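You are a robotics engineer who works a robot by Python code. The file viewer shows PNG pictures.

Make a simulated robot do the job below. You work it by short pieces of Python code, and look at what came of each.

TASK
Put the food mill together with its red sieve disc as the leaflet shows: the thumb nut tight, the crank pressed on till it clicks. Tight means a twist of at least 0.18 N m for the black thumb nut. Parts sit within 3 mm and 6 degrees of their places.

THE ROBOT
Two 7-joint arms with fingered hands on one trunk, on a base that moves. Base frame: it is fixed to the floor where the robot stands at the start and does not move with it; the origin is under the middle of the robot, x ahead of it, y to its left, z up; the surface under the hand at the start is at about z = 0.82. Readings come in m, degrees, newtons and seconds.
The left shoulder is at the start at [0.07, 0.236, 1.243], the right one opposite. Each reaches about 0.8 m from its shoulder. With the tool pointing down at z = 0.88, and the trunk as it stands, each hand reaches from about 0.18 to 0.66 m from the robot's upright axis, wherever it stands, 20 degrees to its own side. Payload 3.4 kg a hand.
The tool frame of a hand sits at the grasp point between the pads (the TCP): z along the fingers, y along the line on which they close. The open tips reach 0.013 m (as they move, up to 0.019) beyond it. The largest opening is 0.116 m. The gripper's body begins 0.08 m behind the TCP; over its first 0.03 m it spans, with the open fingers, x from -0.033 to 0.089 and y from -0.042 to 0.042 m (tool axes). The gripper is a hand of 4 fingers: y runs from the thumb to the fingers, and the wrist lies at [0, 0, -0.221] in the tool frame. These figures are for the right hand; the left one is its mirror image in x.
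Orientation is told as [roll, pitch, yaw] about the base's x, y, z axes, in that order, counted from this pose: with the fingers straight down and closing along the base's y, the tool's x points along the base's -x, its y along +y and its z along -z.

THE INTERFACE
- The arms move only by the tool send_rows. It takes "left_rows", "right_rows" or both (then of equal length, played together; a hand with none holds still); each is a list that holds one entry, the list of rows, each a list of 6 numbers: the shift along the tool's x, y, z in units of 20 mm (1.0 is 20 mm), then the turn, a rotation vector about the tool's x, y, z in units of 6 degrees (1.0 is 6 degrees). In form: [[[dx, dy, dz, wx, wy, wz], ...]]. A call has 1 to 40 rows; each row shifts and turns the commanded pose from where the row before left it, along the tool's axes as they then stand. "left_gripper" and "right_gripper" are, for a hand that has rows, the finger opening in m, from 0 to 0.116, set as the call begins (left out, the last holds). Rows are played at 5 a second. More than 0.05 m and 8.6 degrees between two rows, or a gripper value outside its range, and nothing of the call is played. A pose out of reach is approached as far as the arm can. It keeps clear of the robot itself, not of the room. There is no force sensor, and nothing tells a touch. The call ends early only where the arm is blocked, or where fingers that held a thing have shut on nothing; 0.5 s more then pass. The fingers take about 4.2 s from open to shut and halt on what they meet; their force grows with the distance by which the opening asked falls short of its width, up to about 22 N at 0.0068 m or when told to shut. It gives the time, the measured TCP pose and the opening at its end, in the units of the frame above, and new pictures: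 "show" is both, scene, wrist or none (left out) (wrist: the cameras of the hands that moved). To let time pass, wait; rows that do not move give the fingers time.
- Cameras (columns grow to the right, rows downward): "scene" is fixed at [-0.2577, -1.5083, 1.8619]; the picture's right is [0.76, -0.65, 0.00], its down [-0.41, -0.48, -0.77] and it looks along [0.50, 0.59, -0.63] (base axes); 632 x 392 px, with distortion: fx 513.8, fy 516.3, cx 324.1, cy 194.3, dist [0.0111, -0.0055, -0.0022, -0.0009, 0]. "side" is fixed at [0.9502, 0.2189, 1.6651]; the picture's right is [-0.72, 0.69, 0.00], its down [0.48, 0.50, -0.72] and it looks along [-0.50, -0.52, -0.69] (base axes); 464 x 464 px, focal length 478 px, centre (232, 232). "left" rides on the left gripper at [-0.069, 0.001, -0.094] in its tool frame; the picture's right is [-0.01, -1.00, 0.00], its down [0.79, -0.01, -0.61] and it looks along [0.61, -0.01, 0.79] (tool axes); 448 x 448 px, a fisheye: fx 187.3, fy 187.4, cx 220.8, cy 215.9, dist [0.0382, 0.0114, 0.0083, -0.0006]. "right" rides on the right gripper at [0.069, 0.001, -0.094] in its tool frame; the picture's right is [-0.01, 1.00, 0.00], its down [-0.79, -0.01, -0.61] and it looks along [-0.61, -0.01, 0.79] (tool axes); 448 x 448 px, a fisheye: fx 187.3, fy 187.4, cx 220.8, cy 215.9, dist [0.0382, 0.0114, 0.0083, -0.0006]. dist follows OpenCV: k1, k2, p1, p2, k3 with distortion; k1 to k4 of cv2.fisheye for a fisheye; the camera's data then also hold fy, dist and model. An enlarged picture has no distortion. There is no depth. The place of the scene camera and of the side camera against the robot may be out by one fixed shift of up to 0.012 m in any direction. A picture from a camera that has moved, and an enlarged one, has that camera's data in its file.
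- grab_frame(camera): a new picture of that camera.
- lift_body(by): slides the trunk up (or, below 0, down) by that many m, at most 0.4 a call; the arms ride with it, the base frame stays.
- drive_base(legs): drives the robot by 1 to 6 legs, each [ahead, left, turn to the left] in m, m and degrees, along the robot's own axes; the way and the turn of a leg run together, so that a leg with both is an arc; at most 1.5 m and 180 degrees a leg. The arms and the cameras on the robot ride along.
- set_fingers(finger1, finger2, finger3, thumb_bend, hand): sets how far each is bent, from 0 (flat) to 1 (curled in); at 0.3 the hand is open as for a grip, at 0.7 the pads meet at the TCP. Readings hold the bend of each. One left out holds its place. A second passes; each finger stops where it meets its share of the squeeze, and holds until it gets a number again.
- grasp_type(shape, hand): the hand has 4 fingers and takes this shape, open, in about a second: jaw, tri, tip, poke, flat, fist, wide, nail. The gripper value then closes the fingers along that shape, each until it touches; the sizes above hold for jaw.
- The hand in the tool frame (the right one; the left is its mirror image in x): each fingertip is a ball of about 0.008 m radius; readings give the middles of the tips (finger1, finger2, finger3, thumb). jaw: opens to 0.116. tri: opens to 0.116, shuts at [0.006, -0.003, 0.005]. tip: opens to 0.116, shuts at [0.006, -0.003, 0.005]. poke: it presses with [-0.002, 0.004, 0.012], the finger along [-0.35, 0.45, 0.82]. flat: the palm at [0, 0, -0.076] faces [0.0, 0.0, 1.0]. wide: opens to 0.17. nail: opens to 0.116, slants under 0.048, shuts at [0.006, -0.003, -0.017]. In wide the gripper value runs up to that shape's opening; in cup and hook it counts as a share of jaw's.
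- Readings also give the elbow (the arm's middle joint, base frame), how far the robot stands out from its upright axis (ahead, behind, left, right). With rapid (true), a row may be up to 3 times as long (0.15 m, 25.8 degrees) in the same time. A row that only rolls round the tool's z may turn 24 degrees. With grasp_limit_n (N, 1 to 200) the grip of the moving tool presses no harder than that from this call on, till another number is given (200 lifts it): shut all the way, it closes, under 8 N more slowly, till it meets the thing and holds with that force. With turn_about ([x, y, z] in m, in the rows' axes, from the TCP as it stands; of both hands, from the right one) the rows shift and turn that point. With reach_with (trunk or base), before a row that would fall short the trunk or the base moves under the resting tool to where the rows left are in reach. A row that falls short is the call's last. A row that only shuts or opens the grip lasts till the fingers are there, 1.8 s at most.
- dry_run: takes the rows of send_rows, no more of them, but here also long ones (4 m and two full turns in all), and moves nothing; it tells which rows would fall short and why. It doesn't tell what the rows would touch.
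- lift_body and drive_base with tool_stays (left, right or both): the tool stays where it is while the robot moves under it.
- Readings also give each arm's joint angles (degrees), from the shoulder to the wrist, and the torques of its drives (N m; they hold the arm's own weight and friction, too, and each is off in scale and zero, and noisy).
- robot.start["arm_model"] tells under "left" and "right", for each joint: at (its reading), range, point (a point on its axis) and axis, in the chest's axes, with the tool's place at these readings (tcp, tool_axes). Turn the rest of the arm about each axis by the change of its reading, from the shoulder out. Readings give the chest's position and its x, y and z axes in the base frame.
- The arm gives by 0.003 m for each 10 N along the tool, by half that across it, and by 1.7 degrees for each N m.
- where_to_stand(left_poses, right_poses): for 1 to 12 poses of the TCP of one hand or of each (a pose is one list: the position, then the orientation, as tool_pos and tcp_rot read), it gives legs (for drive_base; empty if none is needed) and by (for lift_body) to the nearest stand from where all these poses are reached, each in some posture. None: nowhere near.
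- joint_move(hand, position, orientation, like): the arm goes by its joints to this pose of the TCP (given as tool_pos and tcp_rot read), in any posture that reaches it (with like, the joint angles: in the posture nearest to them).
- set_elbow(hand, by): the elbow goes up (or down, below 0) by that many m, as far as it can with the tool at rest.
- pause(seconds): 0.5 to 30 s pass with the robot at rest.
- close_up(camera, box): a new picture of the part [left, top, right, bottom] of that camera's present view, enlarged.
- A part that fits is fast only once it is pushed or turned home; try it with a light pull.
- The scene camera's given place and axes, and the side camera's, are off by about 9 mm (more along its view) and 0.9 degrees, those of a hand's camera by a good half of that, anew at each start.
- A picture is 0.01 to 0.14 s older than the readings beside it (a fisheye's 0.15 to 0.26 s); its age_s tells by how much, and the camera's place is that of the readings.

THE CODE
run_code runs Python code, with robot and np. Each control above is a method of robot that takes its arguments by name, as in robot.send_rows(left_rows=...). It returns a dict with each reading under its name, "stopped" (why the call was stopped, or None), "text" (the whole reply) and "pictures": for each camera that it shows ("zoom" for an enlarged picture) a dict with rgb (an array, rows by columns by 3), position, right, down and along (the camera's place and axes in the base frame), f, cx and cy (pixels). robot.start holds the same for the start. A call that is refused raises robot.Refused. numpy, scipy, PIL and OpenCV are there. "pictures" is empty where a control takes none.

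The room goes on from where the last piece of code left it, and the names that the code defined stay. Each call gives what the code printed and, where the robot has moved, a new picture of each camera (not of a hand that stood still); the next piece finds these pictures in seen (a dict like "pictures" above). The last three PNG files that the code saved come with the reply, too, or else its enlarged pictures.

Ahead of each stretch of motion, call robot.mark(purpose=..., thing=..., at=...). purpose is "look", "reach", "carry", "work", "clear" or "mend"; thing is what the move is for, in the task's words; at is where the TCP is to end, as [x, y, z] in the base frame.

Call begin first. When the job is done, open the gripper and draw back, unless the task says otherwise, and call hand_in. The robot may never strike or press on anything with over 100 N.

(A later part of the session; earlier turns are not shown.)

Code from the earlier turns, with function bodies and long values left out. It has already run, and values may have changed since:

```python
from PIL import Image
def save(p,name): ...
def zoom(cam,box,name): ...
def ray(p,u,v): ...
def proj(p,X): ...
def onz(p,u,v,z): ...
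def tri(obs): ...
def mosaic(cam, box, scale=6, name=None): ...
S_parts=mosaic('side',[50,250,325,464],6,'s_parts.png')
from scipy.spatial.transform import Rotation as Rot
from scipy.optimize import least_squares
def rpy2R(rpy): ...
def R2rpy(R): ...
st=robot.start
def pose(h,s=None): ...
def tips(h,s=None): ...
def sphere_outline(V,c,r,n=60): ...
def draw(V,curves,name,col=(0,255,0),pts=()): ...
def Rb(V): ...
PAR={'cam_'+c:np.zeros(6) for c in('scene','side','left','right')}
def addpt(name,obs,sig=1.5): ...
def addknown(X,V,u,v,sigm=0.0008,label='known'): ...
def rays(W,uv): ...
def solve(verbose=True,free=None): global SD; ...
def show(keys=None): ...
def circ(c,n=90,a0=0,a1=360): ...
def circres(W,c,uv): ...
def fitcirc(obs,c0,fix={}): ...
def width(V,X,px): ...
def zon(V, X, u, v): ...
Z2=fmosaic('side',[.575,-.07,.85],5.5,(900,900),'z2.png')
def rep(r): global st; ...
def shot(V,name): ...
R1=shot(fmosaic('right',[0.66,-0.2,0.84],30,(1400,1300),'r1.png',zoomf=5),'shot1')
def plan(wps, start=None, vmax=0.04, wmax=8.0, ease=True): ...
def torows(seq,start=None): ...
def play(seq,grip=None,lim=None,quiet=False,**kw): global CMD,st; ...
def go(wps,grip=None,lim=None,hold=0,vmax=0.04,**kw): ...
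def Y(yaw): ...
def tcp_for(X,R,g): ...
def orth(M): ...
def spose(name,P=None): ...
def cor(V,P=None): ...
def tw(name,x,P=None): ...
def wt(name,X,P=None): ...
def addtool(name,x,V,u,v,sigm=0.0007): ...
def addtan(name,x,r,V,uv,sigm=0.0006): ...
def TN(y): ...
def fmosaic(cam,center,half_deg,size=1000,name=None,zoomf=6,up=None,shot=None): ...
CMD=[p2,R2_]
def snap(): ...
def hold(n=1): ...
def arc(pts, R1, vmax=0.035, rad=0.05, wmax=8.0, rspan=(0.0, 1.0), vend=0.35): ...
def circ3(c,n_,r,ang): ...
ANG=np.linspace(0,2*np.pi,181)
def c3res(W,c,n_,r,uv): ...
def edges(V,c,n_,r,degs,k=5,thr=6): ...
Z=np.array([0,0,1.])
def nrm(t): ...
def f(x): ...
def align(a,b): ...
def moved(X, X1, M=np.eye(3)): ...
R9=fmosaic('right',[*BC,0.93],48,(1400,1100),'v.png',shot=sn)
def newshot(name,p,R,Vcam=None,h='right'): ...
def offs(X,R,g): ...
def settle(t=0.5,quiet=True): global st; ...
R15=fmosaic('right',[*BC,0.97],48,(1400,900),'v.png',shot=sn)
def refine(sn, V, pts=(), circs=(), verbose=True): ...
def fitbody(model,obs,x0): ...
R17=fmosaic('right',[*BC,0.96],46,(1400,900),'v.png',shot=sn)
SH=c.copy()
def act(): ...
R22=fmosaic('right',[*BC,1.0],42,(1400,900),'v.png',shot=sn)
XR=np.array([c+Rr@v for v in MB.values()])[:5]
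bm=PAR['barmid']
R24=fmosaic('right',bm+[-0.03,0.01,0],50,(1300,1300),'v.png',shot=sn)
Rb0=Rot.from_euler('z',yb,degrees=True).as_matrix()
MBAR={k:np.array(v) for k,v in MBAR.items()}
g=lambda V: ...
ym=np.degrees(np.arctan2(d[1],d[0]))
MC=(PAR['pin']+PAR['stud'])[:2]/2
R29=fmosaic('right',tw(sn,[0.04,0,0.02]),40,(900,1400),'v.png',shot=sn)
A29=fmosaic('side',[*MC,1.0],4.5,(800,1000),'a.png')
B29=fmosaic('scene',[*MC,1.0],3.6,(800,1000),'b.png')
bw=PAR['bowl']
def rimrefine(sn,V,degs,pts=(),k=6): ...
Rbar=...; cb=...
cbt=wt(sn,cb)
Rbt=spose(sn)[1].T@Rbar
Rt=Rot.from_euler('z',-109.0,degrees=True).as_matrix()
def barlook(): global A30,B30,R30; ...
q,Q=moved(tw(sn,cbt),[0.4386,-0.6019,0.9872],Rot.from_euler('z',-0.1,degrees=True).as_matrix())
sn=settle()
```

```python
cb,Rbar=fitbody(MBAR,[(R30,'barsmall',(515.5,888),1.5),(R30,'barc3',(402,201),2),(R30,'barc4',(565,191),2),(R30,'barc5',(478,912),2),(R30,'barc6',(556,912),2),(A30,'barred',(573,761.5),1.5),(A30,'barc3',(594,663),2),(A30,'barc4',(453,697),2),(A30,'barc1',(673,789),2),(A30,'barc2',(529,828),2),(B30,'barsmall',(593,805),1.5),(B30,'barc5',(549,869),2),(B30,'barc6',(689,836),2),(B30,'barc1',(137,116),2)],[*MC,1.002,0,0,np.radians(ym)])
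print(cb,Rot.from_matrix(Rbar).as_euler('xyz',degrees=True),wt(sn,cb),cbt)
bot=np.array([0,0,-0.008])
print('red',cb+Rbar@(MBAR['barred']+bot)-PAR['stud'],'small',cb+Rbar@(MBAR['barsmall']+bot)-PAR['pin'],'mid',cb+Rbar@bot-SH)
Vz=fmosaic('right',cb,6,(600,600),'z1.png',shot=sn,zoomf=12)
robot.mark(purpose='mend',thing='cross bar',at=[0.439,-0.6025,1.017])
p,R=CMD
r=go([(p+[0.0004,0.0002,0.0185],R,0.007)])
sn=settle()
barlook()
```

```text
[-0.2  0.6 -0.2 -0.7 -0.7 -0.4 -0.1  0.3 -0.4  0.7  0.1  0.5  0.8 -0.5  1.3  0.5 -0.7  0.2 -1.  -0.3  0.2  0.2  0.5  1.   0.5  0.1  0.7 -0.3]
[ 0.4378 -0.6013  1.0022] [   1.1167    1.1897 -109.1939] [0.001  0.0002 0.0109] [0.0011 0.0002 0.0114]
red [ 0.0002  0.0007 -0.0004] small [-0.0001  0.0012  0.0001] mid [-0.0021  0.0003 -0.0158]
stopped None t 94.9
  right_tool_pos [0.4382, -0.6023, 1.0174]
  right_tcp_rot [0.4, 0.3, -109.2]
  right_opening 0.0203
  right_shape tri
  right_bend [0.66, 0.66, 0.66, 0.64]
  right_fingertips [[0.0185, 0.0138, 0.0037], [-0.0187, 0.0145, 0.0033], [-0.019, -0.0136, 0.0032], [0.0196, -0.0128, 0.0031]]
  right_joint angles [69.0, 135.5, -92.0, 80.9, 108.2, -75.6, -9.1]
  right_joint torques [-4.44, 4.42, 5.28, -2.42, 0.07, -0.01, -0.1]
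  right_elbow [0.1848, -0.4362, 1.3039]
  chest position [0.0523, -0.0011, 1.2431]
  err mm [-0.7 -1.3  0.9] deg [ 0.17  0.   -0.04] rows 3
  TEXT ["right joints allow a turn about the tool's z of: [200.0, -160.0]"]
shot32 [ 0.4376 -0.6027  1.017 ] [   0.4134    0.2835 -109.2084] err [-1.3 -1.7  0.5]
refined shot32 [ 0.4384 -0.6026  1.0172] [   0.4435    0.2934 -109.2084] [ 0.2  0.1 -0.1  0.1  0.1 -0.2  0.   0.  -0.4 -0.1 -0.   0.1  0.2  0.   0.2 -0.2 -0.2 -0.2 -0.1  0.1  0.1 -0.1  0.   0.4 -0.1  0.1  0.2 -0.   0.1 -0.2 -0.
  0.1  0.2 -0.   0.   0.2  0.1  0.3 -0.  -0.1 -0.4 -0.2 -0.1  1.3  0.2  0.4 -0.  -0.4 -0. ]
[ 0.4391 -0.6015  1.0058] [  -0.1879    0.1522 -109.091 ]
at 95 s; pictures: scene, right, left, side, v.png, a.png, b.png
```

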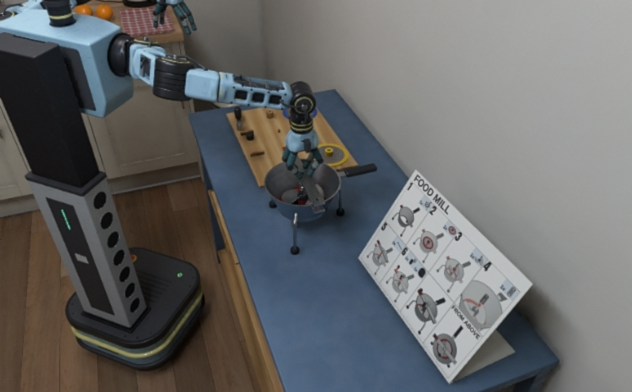

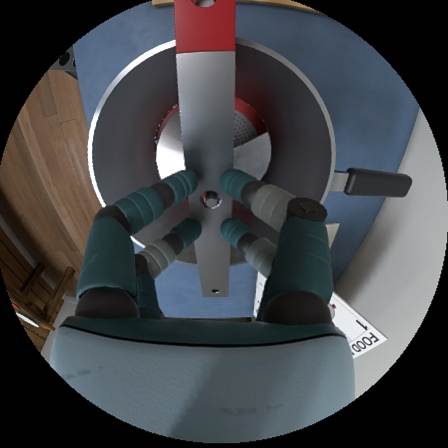

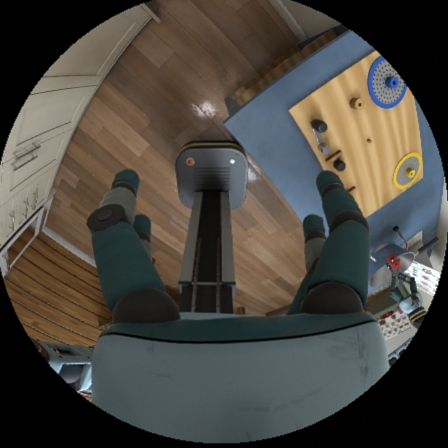

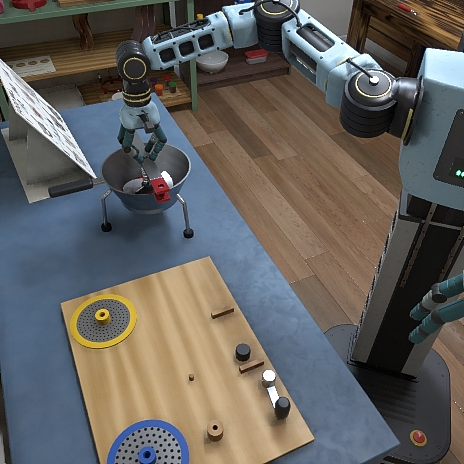

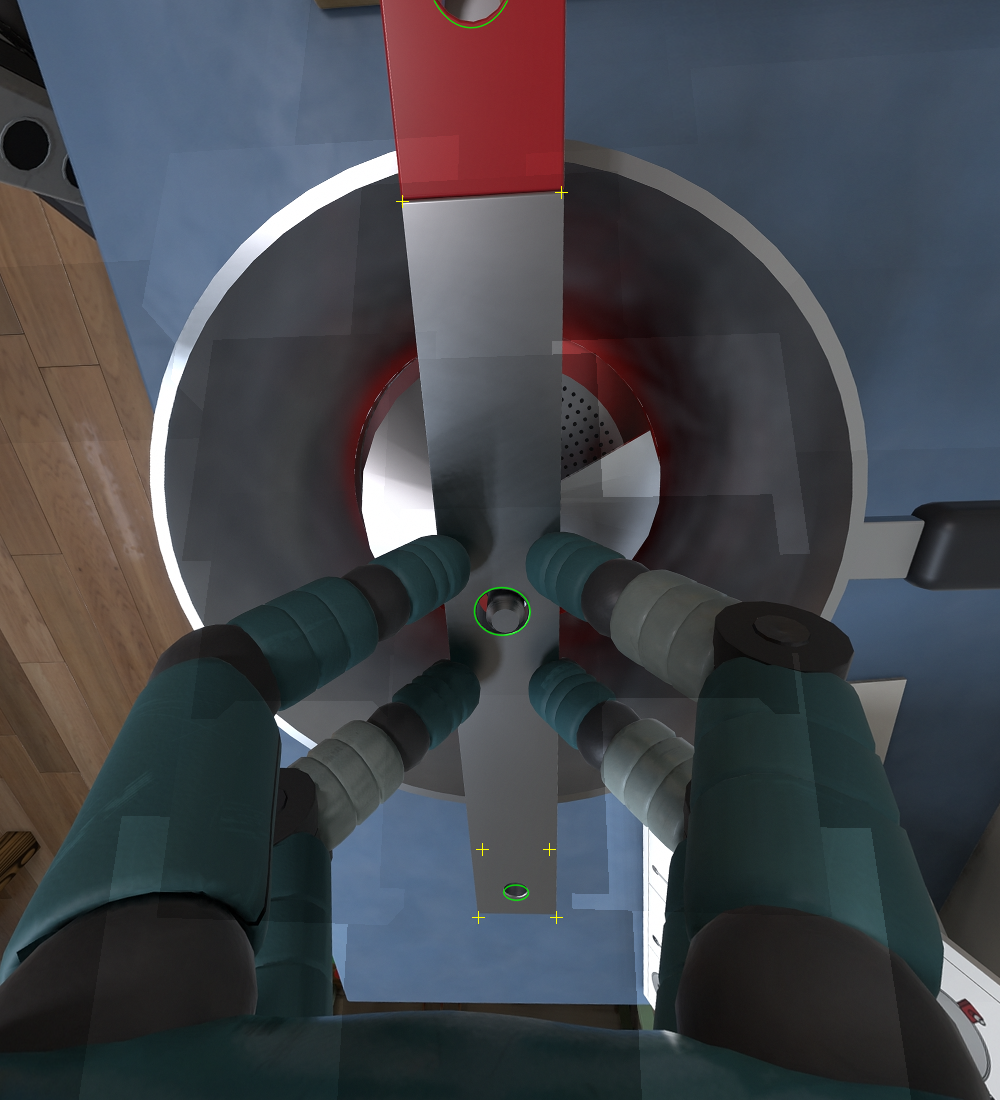

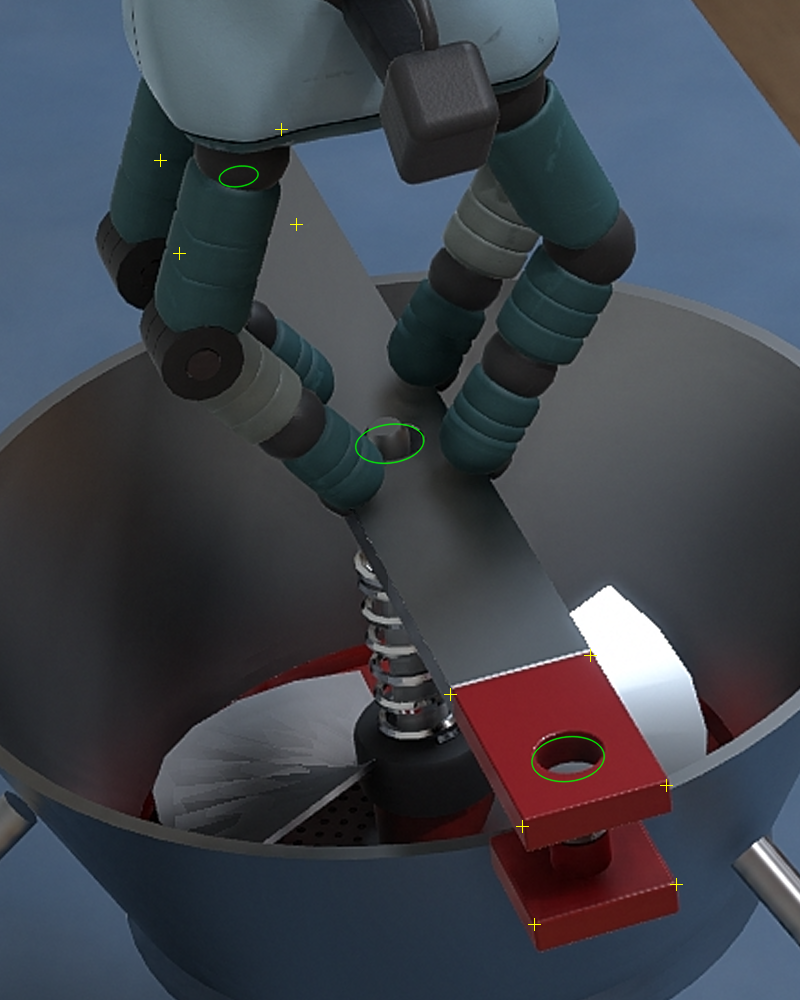

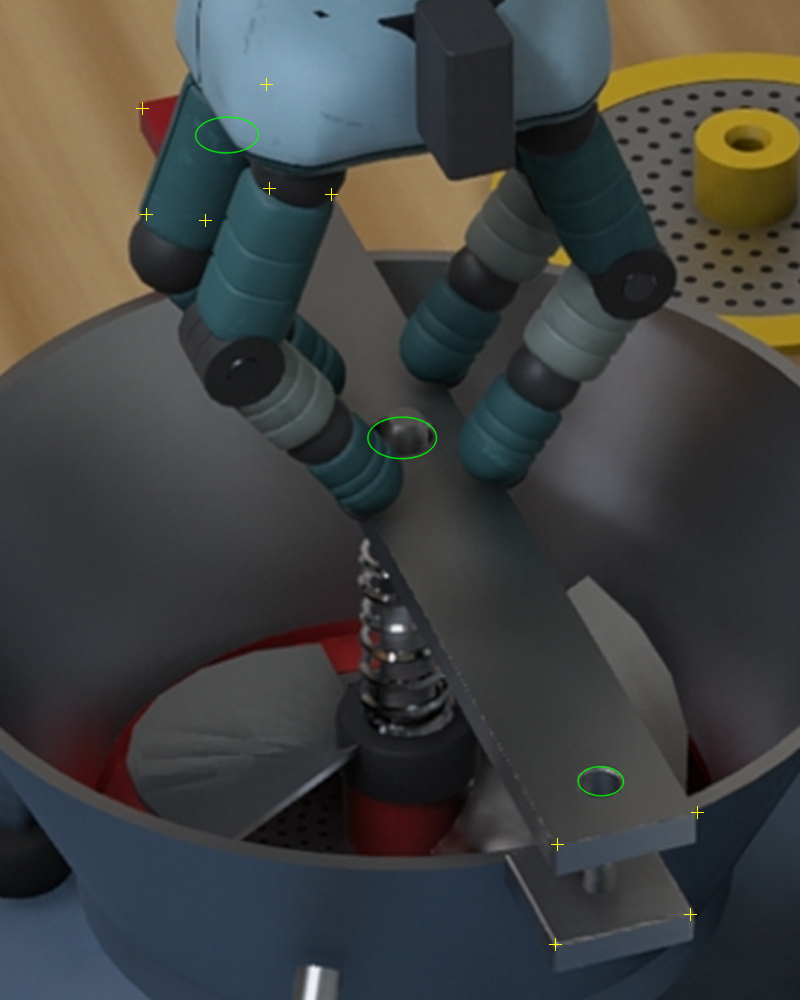

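```python
c_=tw(sn,cbt); R_=spose(sn)[1]@Rbt
Zm=fmosaic('right',c_,6,(600,600),'zm.png',shot=sn,zoomf=12)
Zr=fmosaic('right',c_+R_@[-0.112,0,0],11,(800,800),'zr.png',shot=sn,zoomf=8)
Za=fmosaic('side',c_+R_@[-0.12,0,-0.012],1.6,(800,800),'za.png',zoomf=8)
def fc(V,uv,c0,z): c,e=fitcirc([(V,uv)],c0,{2:z}); return c
for k,r0 in(('barmid',.0073),('barred',.0071),('barsmall',.0045)):
    for V in(R24,S_parts):
        c=np.r_[PAR[k],r0]
        for _ in range(2):
            uv=edges(V,c[:3],Z,c[3],np.arange(0,360,12),k=3); c=fc(V,uv,c,PAR[k][2])
        print(k,V['cam'],(Rb0.T@(c[:3]-bm)*1000).round(2),round(c[3]*2000,2))
print('stud',width(R22,PAR['stud'],1),proj(cor(R22),np.array([[*PAR['pin'][:2],0.9788],PAR['pin'],[*PAR['stud'][:2],0.9788]])))
```

```text
barmid right [-0.32 -0.21 -0.  ] 14.02
barmid side [ 0.02 -0.04 -0.  ] 13.98
barred right [-120.51   -0.15   -0.01] 14.07
barred side [-120.06   -0.05   -0.01] 13.97
barsmall right [119.64  -0.24  -0.  ] 8.36
barsmall side [120.08  -0.12  -0.  ] 8.59
stud 0.00022359320340949813 [[ 233.5083  424.6346]
 [ 205.0046  449.097 ]
 [1193.5935  389.489 ]]
at 95 s; pictures: zm.png, zr.png, za.png
```

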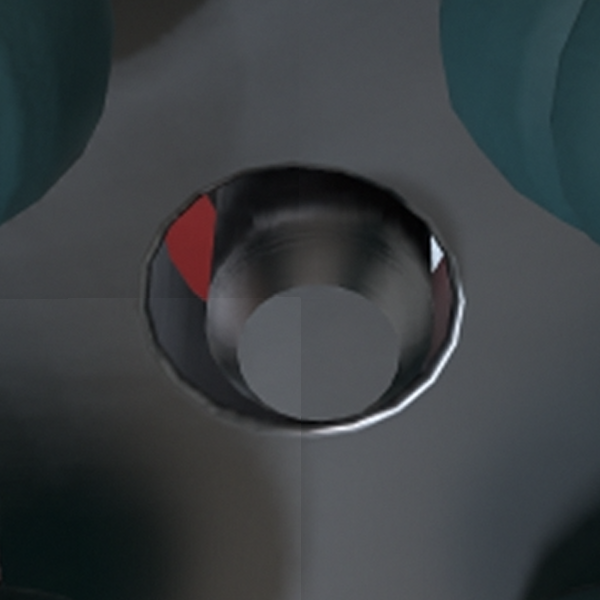

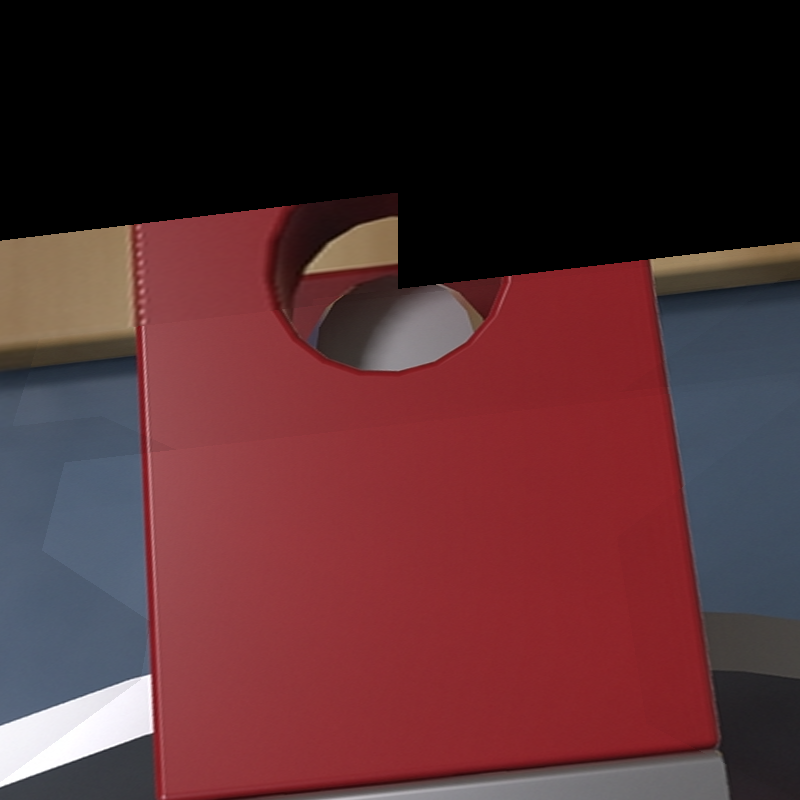

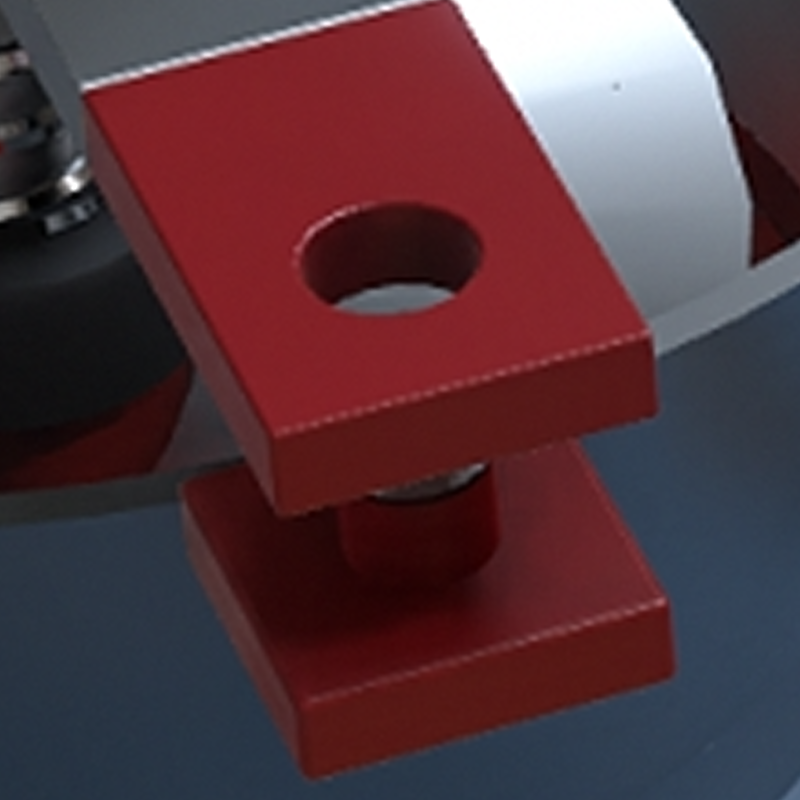

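```python
U=np.array([np.cos(np.radians(-19.07)),np.sin(np.radians(-19.07)),0]); Vv=np.array([-U[1],U[0],0])
def uvz(d): return (np.array([d@U,d@Vv,d[2]])*1000).round(2)
# stud top radius from the earlier close views
for V in(R22,R17,R9,R15):
    cc=np.r_[PAR['stud'],0.0047]
    for _ in range(3):
        uv=edges(V,cc[:3],Z,cc[3],np.arange(0,360,12),k=3,thr=3); cc=fc(V,uv,cc,PAR['stud'][2])
    print('stud',uvz(cc[:3]-PAR['stud']),cc[3])
def fitbar(pts,circs,x0):
    def f(x):
        R=Rot.from_rotvec(x[3:]).as_matrix()
        return np.concatenate([(proj(cor(V),x[:3]+R@MBAR[k])[0]-uv)/s for V,k,uv,s in pts]+[c3res(cor(V),x[:3]+R@np.array(o),R[:,2],rr,uv)/s for V,o,rr,uv,s in circs])
    s=least_squares(f,x0,x_scale=0.001,loss='soft_l1',f_scale=2); print(s.fun.round(1)); return s.x[:3],Rot.from_rotvec(s.x[3:]).as_matrix()
MBAR['barred']=np.array([-0.12,0,0]); MBAR['barsmall']=np.array([0.12,0,0]); MBAR['barc5'][0]=MBAR['barc6'][0]=0.135; MBAR['barc1'][0]=MBAR['barc2'][0]=-0.137
cb,Rbar=fitbar([(R30,'barsmall',(516,890),1.5),(R30,'barc3',(403,202),2),(R30,'barc4',(563,191),2),(R30,'barc5',(479,914),2),(R30,'barc6',(557,914),2),(Za,'barred',(392.5,259),3),(Za,'barc1',(652,327),4),(Za,'barc2',(274,433),4),(B30,'barsmall',(600.5,783),1.5),(B30,'barc5',(557,846),2),(B30,'barc6',(696,814),2),(B30,'barc1',(141,102),2)],
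 [(Zm,[0,0,0],0.007,[(147,300),(457,300),(300,168),(300,427)],4),(Zr,[-0.12,0,0],0.007,[(274,270),(506,285),(385,372),(310,347)],3),(Zr,[-0.12,0,-0.008],0.007,[(393,216),(304,272),(335,237)],3)],[*c_,0,0,np.radians(ym)])
print(cb,Rot.from_matrix(Rbar).as_euler('xyz',degrees=True),wt(sn,cb))
sh=fc(Zm,[(237,355),(399,355),(318,284),(318,420)],[*SH,0.0035],1.010); print('shaft seen',uvz(sh[:3]-SH),sh[3])
sd,_=fitcirc([(Zr,[(315,340),(330,308),(360,286),(395,279),(440,286),(470,315)])],[*PAR['stud'],0.0048],{2:PAR['stud'][2]}); print('stud seen',uvz(sd[:3]-PAR['stud']),sd[3])
def holes(cb,Rbar): print('red',uvz(cb+Rbar@(MBAR['barred']+bot)-PAR['stud']),'mid',uvz(cb+Rbar@bot-[SH[0],SH[1],0.994]),'small',uvz(cb+Rbar@(MBAR['barsmall']+bot)-PIN))
PIN=np.r_[2*bw[:2]-PAR['stud'][:2],0.9916]; print('pin',uvz(PIN-PAR['pin']),'stud from centre',uvz(PAR['stud']-bw[:3]),'shaft',uvz(SH-bw[:3]))
holes(cb,Rbar)
```

```text
stud [ 0.04 -0.12 -0.  ] 0.004989008764309553
stud [ 0.2  -0.14  0.  ] 0.004976582622184299
stud [-0.35 -0.22  0.  ] 0.004978520148204414
stud [ 0.36 -0.1  -0.  ] 0.004976363260157099
[-0.  -0.4 -0.8 -1.3 -0.2 -0.9 -0.3 -0.6 -0.4 -0.1 -3.3 -0.2 -1.9  1.9 -2.4  1.1  0.   0.   0.   0.3  0.5 -0.5  0.4 -0.3  0.2  0.5  0.2  1.   2.3 -0.5  0.7
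  1.2  0.2  0.7  0.2]
[ 0.4392 -0.6015  1.0062] [   0.4627    0.723  -109.0724] [0.0012 0.0003 0.011 ]
shaft seen [-0.05 -0.49  0.04] 0.003533071651055061
stud seen [ 0.46 -0.47  0.  ] 0.0052606904171195725
pin [0.29 0.07 0.02] stud from centre [ -0.1  120.34  18.31] shaft [ 1.66  1.28 31.17]
red [1.02 0.77 2.61] mid [-0.75 -0.17  4.19] small [0.81 1.45 5.07]
at 95 s; pictures: none, as the robot has not moved
```

```python
cbt=wt(sn,cb); Rbt=spose(sn)[1].T@Rbar
Rt=Rot.from_euler('xyz',[0.2,0.25,-109.07+0.5],degrees=True).as_matrix()
q,Q=moved(cb,cb+0.00045*U-0.0008*Vv,Rt@Rbar.T)
robot.mark(purpose='carry',thing='cross bar',at=[0.438,-0.603,0.998])
r=go([(q,Q)],quiet=True)
def barmeas(showimgs=True):
    global sn,cb,Rbar,Zm,Zr,Za,Zb,RB
    sn=settle()
    RB=fmosaic('right',tw(sn,[0.015,0,0.02]),46,(1000,1100),shot=sn)
    cs=[(bw[:3],rr,edges(RB,bw[:3],Z,rr,np.r_[np.arange(-35,55,8),np.arange(90,180,8)],k=7,thr=8)) for rr in bw[3:5]]
    refine(sn,RB,(),cs,verbose=False)
    cb=tw(sn,cbt); Rbar=spose(sn)[1]@Rbt; print(cb,Rot.from_matrix(Rbar).as_euler('xyz',degrees=True),st['right_joint torques']); holes(cb,Rbar)
    Zm=fmosaic('right',cb,7,(500,500),shot=sn,zoomf=12)
    Zr=fmosaic('right',cb+Rbar@[-0.116,0,0],7,(500,500),shot=sn,zoomf=8)
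    Za=fmosaic('side',cb+Rbar@[-0.12,0,-0.008],1.5,(500,500),zoomf=8)
    Zb=fmosaic('scene',cb+Rbar@[0.12,0,-0.008],1.2,(500,500),zoomf=8)
    ims=[]
    for V in(Zm,Zr,Za,Zb):
        W=cor(V)
        ims.append(draw(V,[proj(W,circ3(cb+Rbar@MBAR[k],Rbar[:,2],rr,ANG)) for k,rr in(('barmid',.007),('barred',.007),('barsmall',.00425))]+[proj(W,circ([*PAR['stud'],0.005])),proj(W,circ([*SH,0.0035]))],'t.png',pts=proj(W,np.array([cb+Rbar@MBAR['barc%d'%i] for i in range(1,7)]+[PAR['tab%d'%i] for i in range(1,5)]))))
    import os; os.remove('t.png')
    Image.fromarray(np.vstack([np.hstack(ims[:2]),np.hstack(ims[2:])])).save('q.png')
barmeas()
```

```text
err mm [-1.  -1.9  0.2] deg [ 0.28 -0.2  -0.14] rows 1
  TEXT ["right joints allow a turn about the tool's z of: [200.0, -160.0]"]
shot33 [ 0.4377 -0.6039  1.0167] [   0.2566   -0.2381 -108.5985] err [-1.5 -2.   0.2]
[ 0.4389 -0.6023  1.0061] [   0.287     0.2089 -108.4641] [-4.55, 4.73, 5.31, -2.18, 0.05, -0.01, -0.05]
red [-0.31 -0.13  1.49] mid [-0.81 -1.06  4.14] small [2.02 0.56 6.11]
at 96 s; pictures: scene, side, q.png
```

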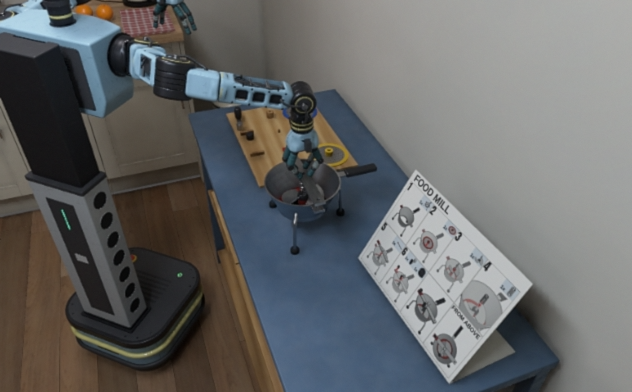

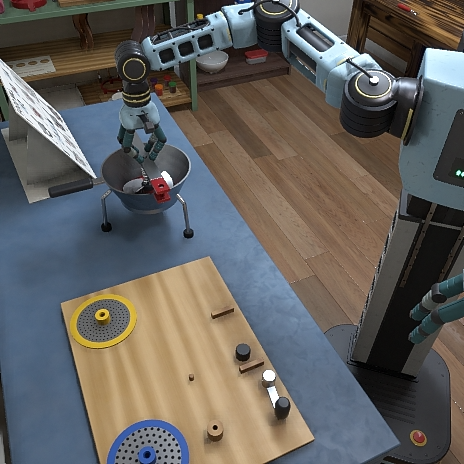

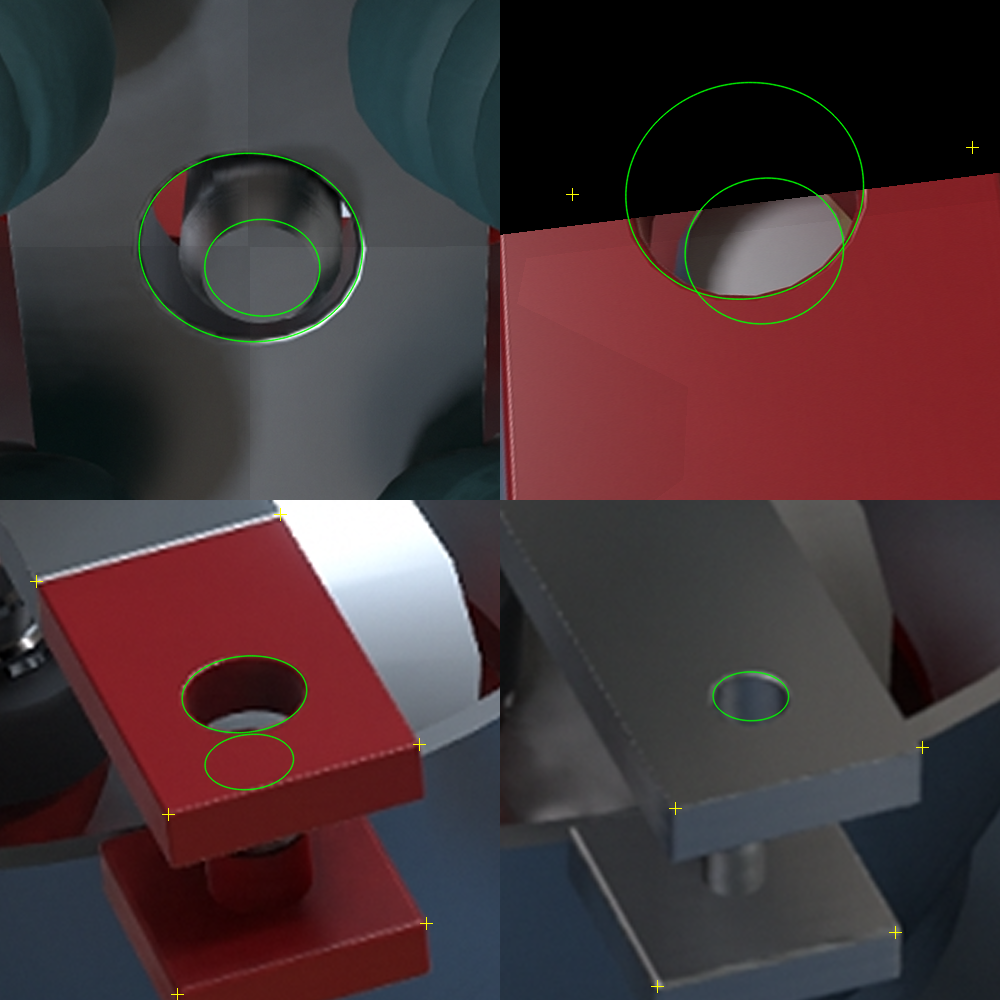

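```python
q,Q=moved(cb,cb+0.0006*U+0.00025*Vv)
r=go([(q-[0,0,0.0005],Q),(q-[0,0,0.0062],Q,0.002)],quiet=True)
barmeas()
```

```text
err mm [-1.1 -1.2  1.6] deg [-0.   -0.11  0.06] rows 4
  TEXT ["right joints allow a turn about the tool's z of: [200.0, -160.0]"]
shot34 [ 0.4383 -0.6032  1.0116] [   0.3075   -0.2259 -108.647 ] err [-1.5 -1.3  1.3]
[ 0.4393 -0.6023  1.0003] [   0.3432    0.212  -108.5121] [-4.69, 4.77, 5.36, -2.38, 0.0, 0.05, -0.06]
red [ 0.21  0.04 -4.33] mid [-0.39 -0.9  -1.69] small [2.34 0.72 0.27]
at 98 s; pictures: scene, right, side, q.png
```

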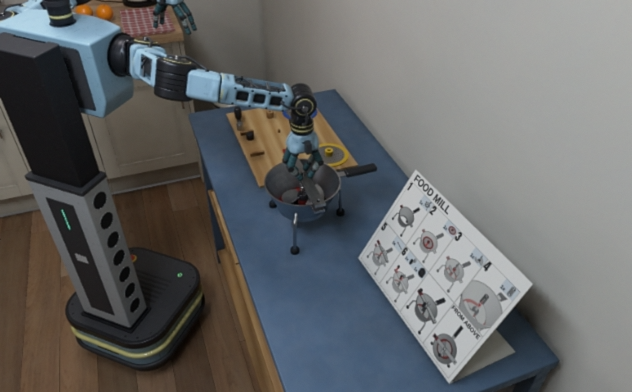

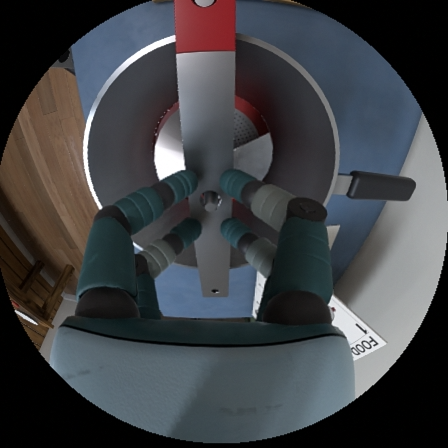

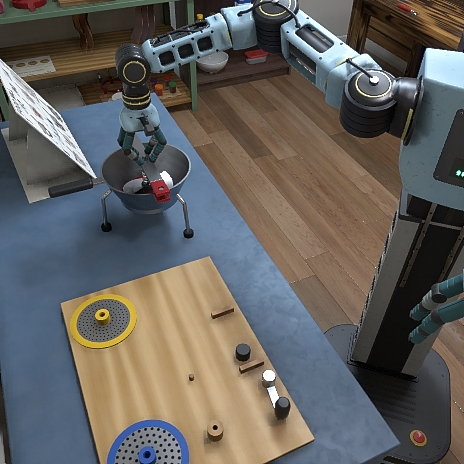

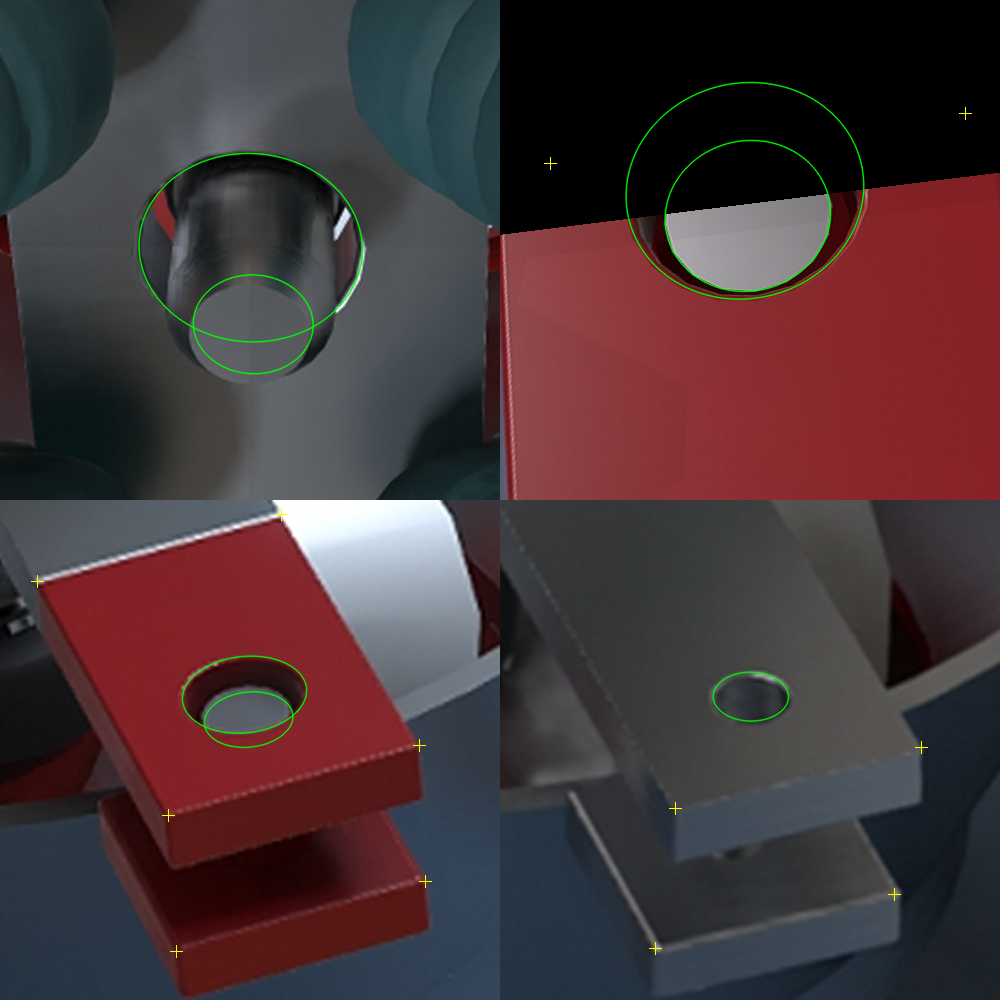

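```python
q,Q=moved(cb,cb-0.0012*U-0.0003*Vv,Rot.from_euler('z',-0.55,degrees=True).as_matrix())
r=go([(q-[0,0,0.0005],Q),(q-[0,0,0.0065],Q,0.002)],quiet=True)
barmeas()
```

```text
err mm [-0.2 -1.6  1.7] deg [0.25 0.02 0.21] rows 4
  TEXT ["right joints allow a turn about the tool's z of: [200.0, -160.0]"]
shot35 [ 0.4384 -0.6029  1.0049] [   0.1075   -0.1206 -109.0804] err [-0.2 -1.2  1.1]
[ 0.4384 -0.6019  0.9936] [   0.1116    0.3141 -108.9469] [-4.56, 4.89, 5.2, -2.25, 0.03, -0.11, -0.06]
red [  0.07   0.12 -10.85] mid [-1.44 -0.82 -8.41] small [ 0.38  0.79 -6.67]
at 100 s; pictures: scene, right, side, q.png
```

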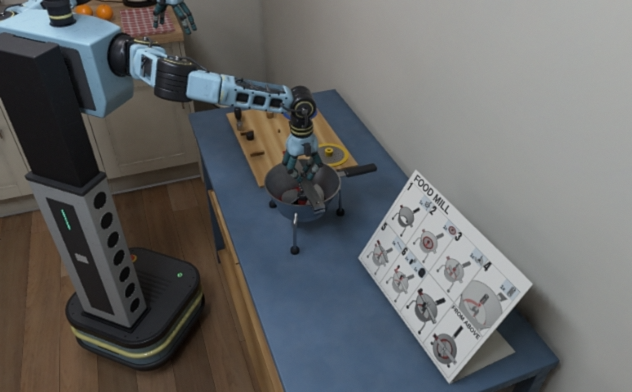

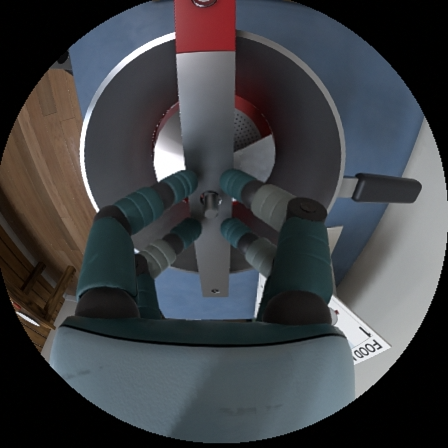

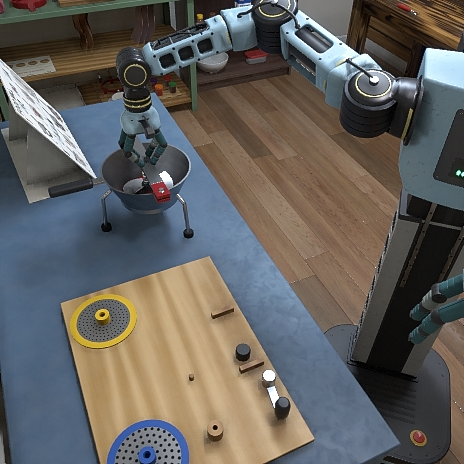

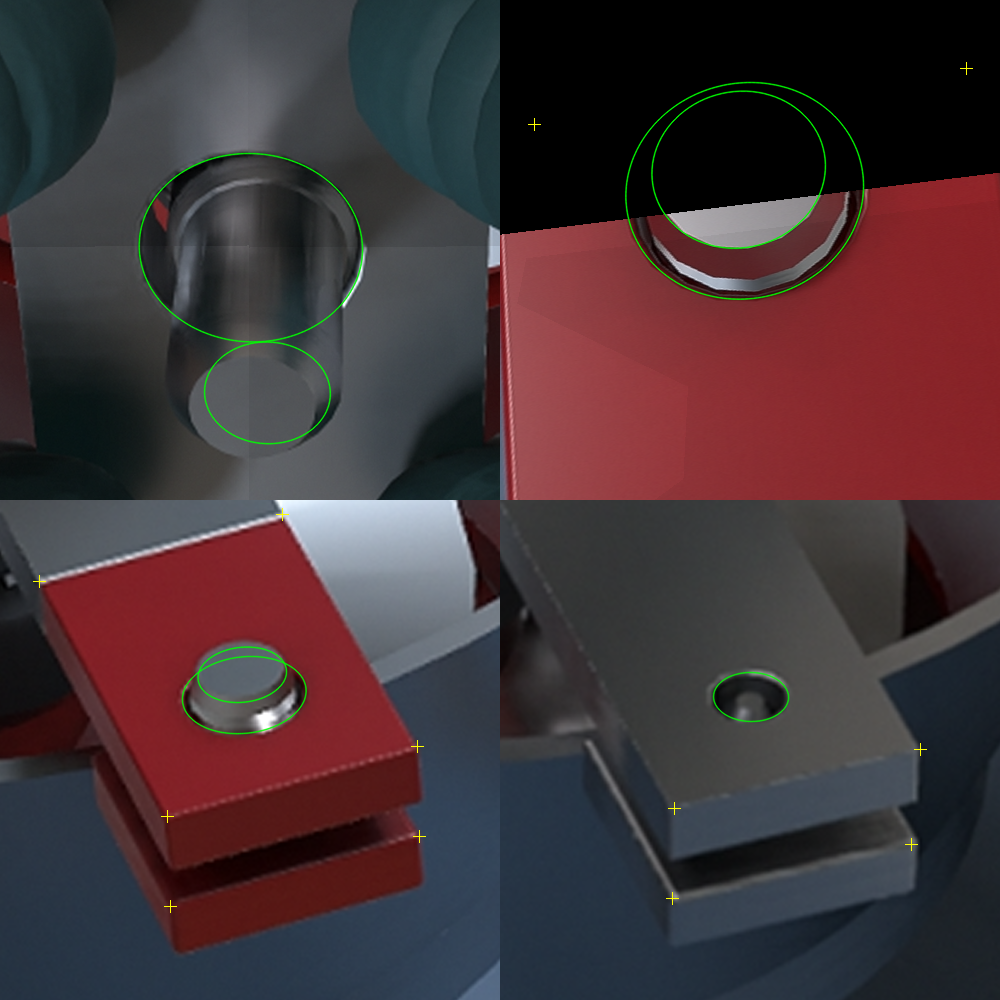

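```python
p,R=CMD
r=go([(p-[0,0,0.007]-0.0002*Vv,R,0.0025)],quiet=True)
barmeas()
```

```text
err mm [-1.2 -0.9  1.6] deg [ 0.22 -0.08  0.21] rows 3
  TEXT ["right joints allow a turn about the tool's z of: [200.0, -160.0]"]
shot36 [ 0.4371 -0.6028  0.9984] [   0.1057   -0.2316 -109.0804] err [-1.5 -0.8  1.6]
[ 0.4379 -0.6025  0.9877] [   0.1348    0.1853 -108.9472] [-4.67, 4.55, 5.03, -2.2, 0.03, -0.12, -0.08]
red [ -0.15  -0.62 -17.  ] mid [ -1.66  -1.56 -14.29] small [  0.16   0.05 -12.28]
at 101 s; pictures: scene, right, side, q.png
```

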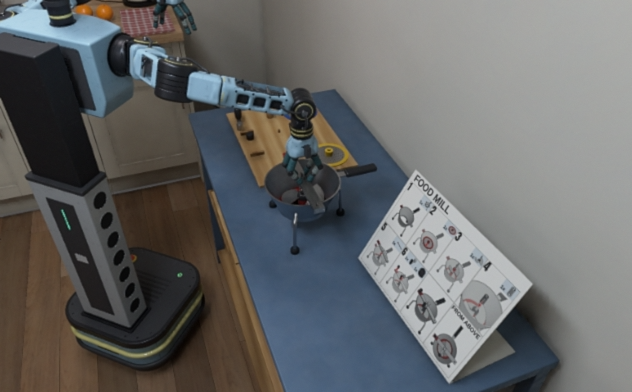

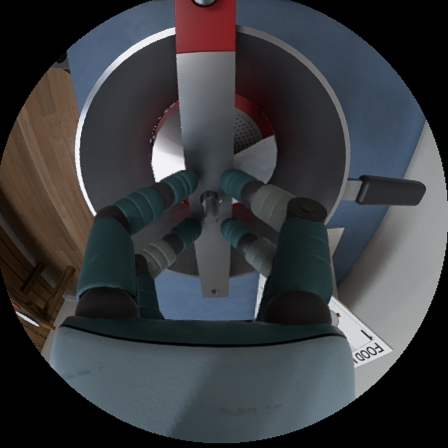

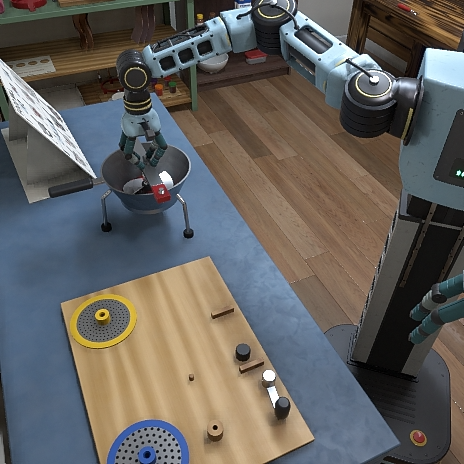

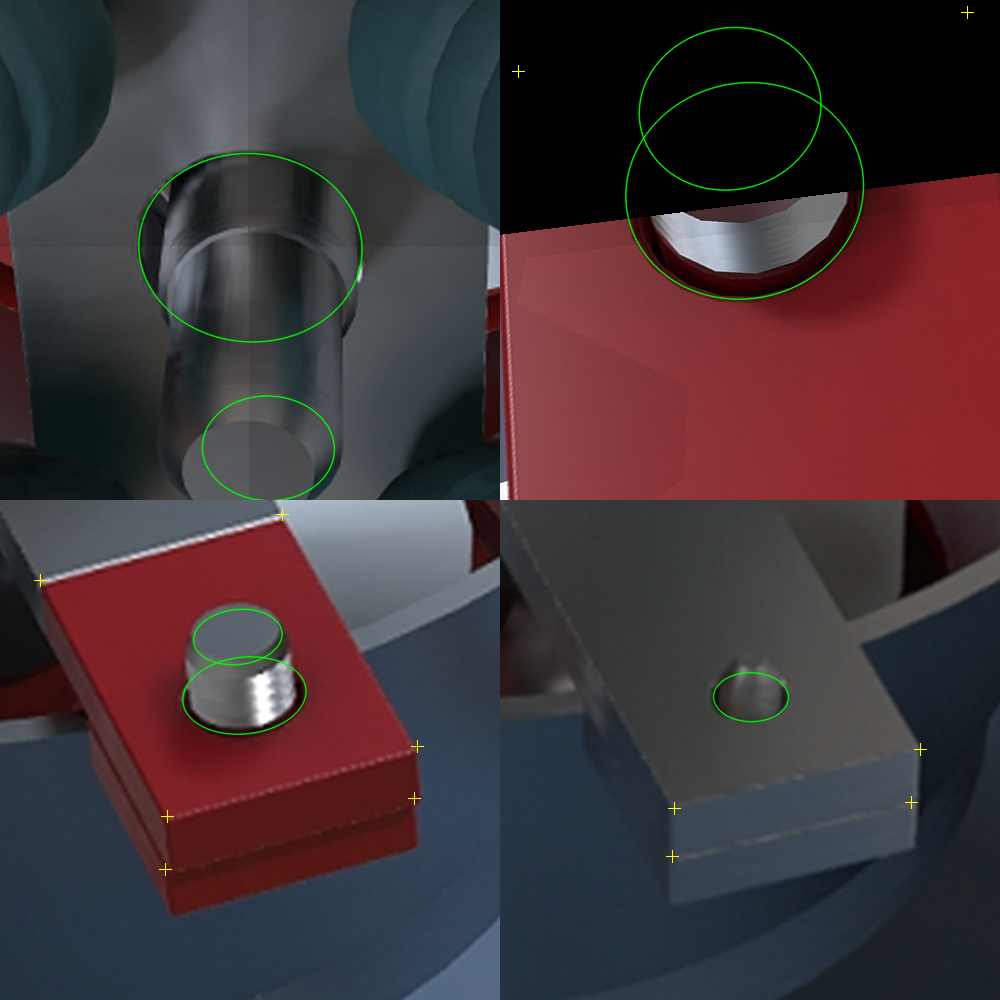

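```python
p,R=CMD
robot.mark(purpose='clear',thing='cross bar',at=[float(p[0]),float(p[1]),1.045])
r=play(hold(1),grip=0.034)
nt=PAR['nut']; print(nt)
for a,b in(((1134,697),(916,596)),((1146,724),(934,617)),((1275,645),(1007,519)),((1286,668),(1024,538))):
    X,e=tri([(cor(S_parts),*a),(cor(R1),*b)]); print(uvz(X-nt),X[2],e)
cn=[onz(cor(Z2),u,v,nt[2]) for u,v in[(190,303),(225,297),(249,276),(251,244),(235,212),(155,289),(128,263)]]
print([(round(np.degrees(np.arctan2(*(X-nt)[1::-1]))%30,1),round(np.linalg.norm(X-nt)*1000,1)) for X in cn])
print(PAR['crankhub'],PAR['crankknob'],uvz(PAR['crankhub']-nt))
```

```text
stopped None t 102.3
  right_tool_pos [0.438, -0.6035, 0.9983]
  right_tcp_rot [0.1, -0.1, -109.0]
  right_opening 0.0343
  right_shape tri
  right_bend [0.59, 0.58, 0.58, 0.58]
  right_fingertips [[0.0189, 0.0244, 0.0048], [-0.0194, 0.0252, 0.0044], [-0.0189, -0.0261, 0.0052], [0.0184, -0.0261, 0.0049]]
  right_joint angles [69.9, 134.3, -95.0, 80.6, 107.4, -73.2, -8.8]
  right_joint torques [-4.07, 4.08, 4.83, -2.37, 0.05, 0.03, -0.03]
  right_elbow [0.1865, -0.4377, 1.2977]
  chest position [0.0524, -0.0012, 1.2432]
  err mm [-0.5 -1.6  1.5] deg [0.25 0.02 0.21] rows 1
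  TEXT ["right joints allow a turn about the tool's z of: [200.0, -160.0]"]
[ 0.5625 -0.1374  0.8513]
[ 20.36  25.28 -10.65] 0.8406109216314972 [0.0003689978859346579, 0.00036899788593468583]
[21.08 36.65 -8.76] 0.8425004291708755 [0.000792634487086096, 0.00079263448708621]
[-28.88  26.42 -11.02] 0.8402407184095189 [0.0005259966859711439, 0.0005259966859711157]
[-28.25  36.54  -9.12] 0.8421375606123142 [0.00011257412450334874, 0.00011257412450334844]
[(np.float64(14.0), np.float64(12.8)), (np.float64(16.5), np.float64(13.3)), (np.float64(17.4), np.float64(13.4)), (np.float64(22.3), np.float64(12.5)), (np.float64(0.6), np.float64(13.2)), (np.float64(7.4), np.float64(12.0)), (np.float64(29.4), np.float64(13.3))]
[ 0.569  -0.0618  0.8551] [ 0.5996 -0.0017  0.8805] [-18.59  73.58   3.8 ]
at 102 s; pictures: scene, right, side
```

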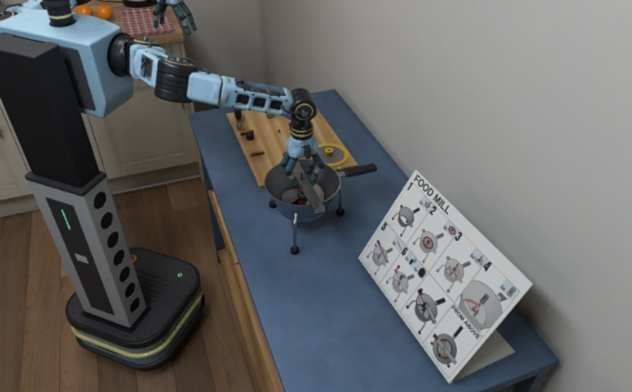

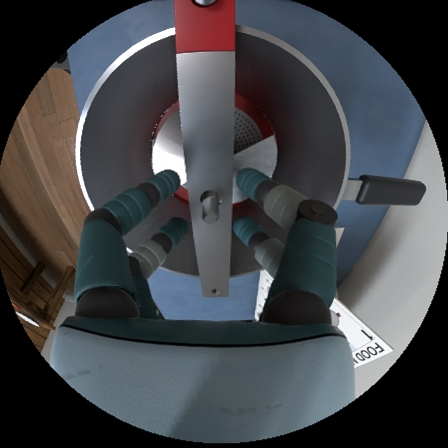

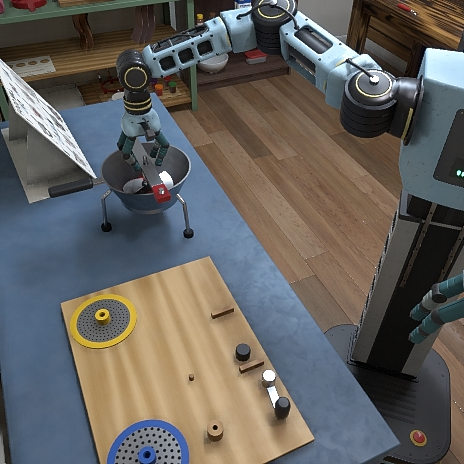

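```python
Rg=Y(-17); tg=np.array([nt[0],nt[1],0.847]); e=np.array([-0.0005,-0.0008,0.0015])
robot.mark(purpose='reach',thing='black thumb nut',at=tg.tolist())
p=CMD[0]
seq=arc([[p[0],p[1],1.06],[0.50,-0.42,1.04],tg+[-0.005,-0.02,0.10],tg+[0,0,0.06]-e,tg+[0,0,0.025]-e],Rg,vmax=0.045,rad=0.03,rspan=(0.2,0.9))
r=play(seq[:5],quiet=True)
r=play(seq[5:],grip=0.018)
sn=settle()
RN=fmosaic('right',nt+[0.0,0.025,0],45,(1300,1000),'v.png',shot=sn)
ks=('nut','crankhub','bluehub','yelhub')
draw(RN,[sphere_outline(cor(RN),t,0.008) for t in tw(sn,st['right_fingertips'])]+[proj(cor(RN),circ([*nt,0.0129]))],'v.png',pts=proj(cor(RN),np.array([PAR[k] for k in ks])))
print(proj(cor(RN),np.array([PAR[k] for k in ks])))
A=fmosaic('side',[*MC,0.975],5,(900,900),'a.png')
B=fmosaic('scene',[*MC,0.975],4,(900,900),'b.png')
```

```text
err mm [-1.3 -2.4  0.8] deg [ 0.02 -0.02 -0.18] rows 5
  TEXT ["right joints allow a turn about the tool's z of: [200.0, -160.0]"]
stopped None t 107.9
  right_tool_pos [0.564, -0.1373, 0.8724]
  right_tcp_rot [0.3, -0.2, -17.1]
  right_opening 0.0186
  right_shape tri
  right_bend [0.64, 0.64, 0.64, 0.63]
  right_fingertips [[0.0187, 0.0169, 0.0041], [-0.0196, 0.0166, 0.0056], [-0.0194, -0.0174, 0.0037], [0.0183, -0.0172, 0.0053]]
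  right_joint angles [50.6, 81.4, -75.2, 113.2, 74.3, -69.9, -10.1]
  right_joint torques [5.93, 5.42, 4.84, 1.25, -0.04, 0.06, -0.03]
  right_elbow [0.4052, -0.3745, 1.2033]
  chest position [0.0546, 0.0006, 1.2429]
  err mm [ 1.  -0.7  1.9] deg [ 0.23 -0.28 -0.1 ] rows 18
  TEXT ["right joints allow a turn about the tool's z of: [180.0, -160.0]"]
shot37 [ 0.5631 -0.1384  0.8724] [  0.2901  -0.2818 -17.1494] err [ 0.1 -1.8  1.9]
[[ 532.7331  530.6672]
 [ 897.1929  473.0905]
 [ 819.6236 1047.8098]
 [ -97.2276 1137.303 ]]
at 108 s; pictures: scene, right, side, v.png, a.png, b.png
```

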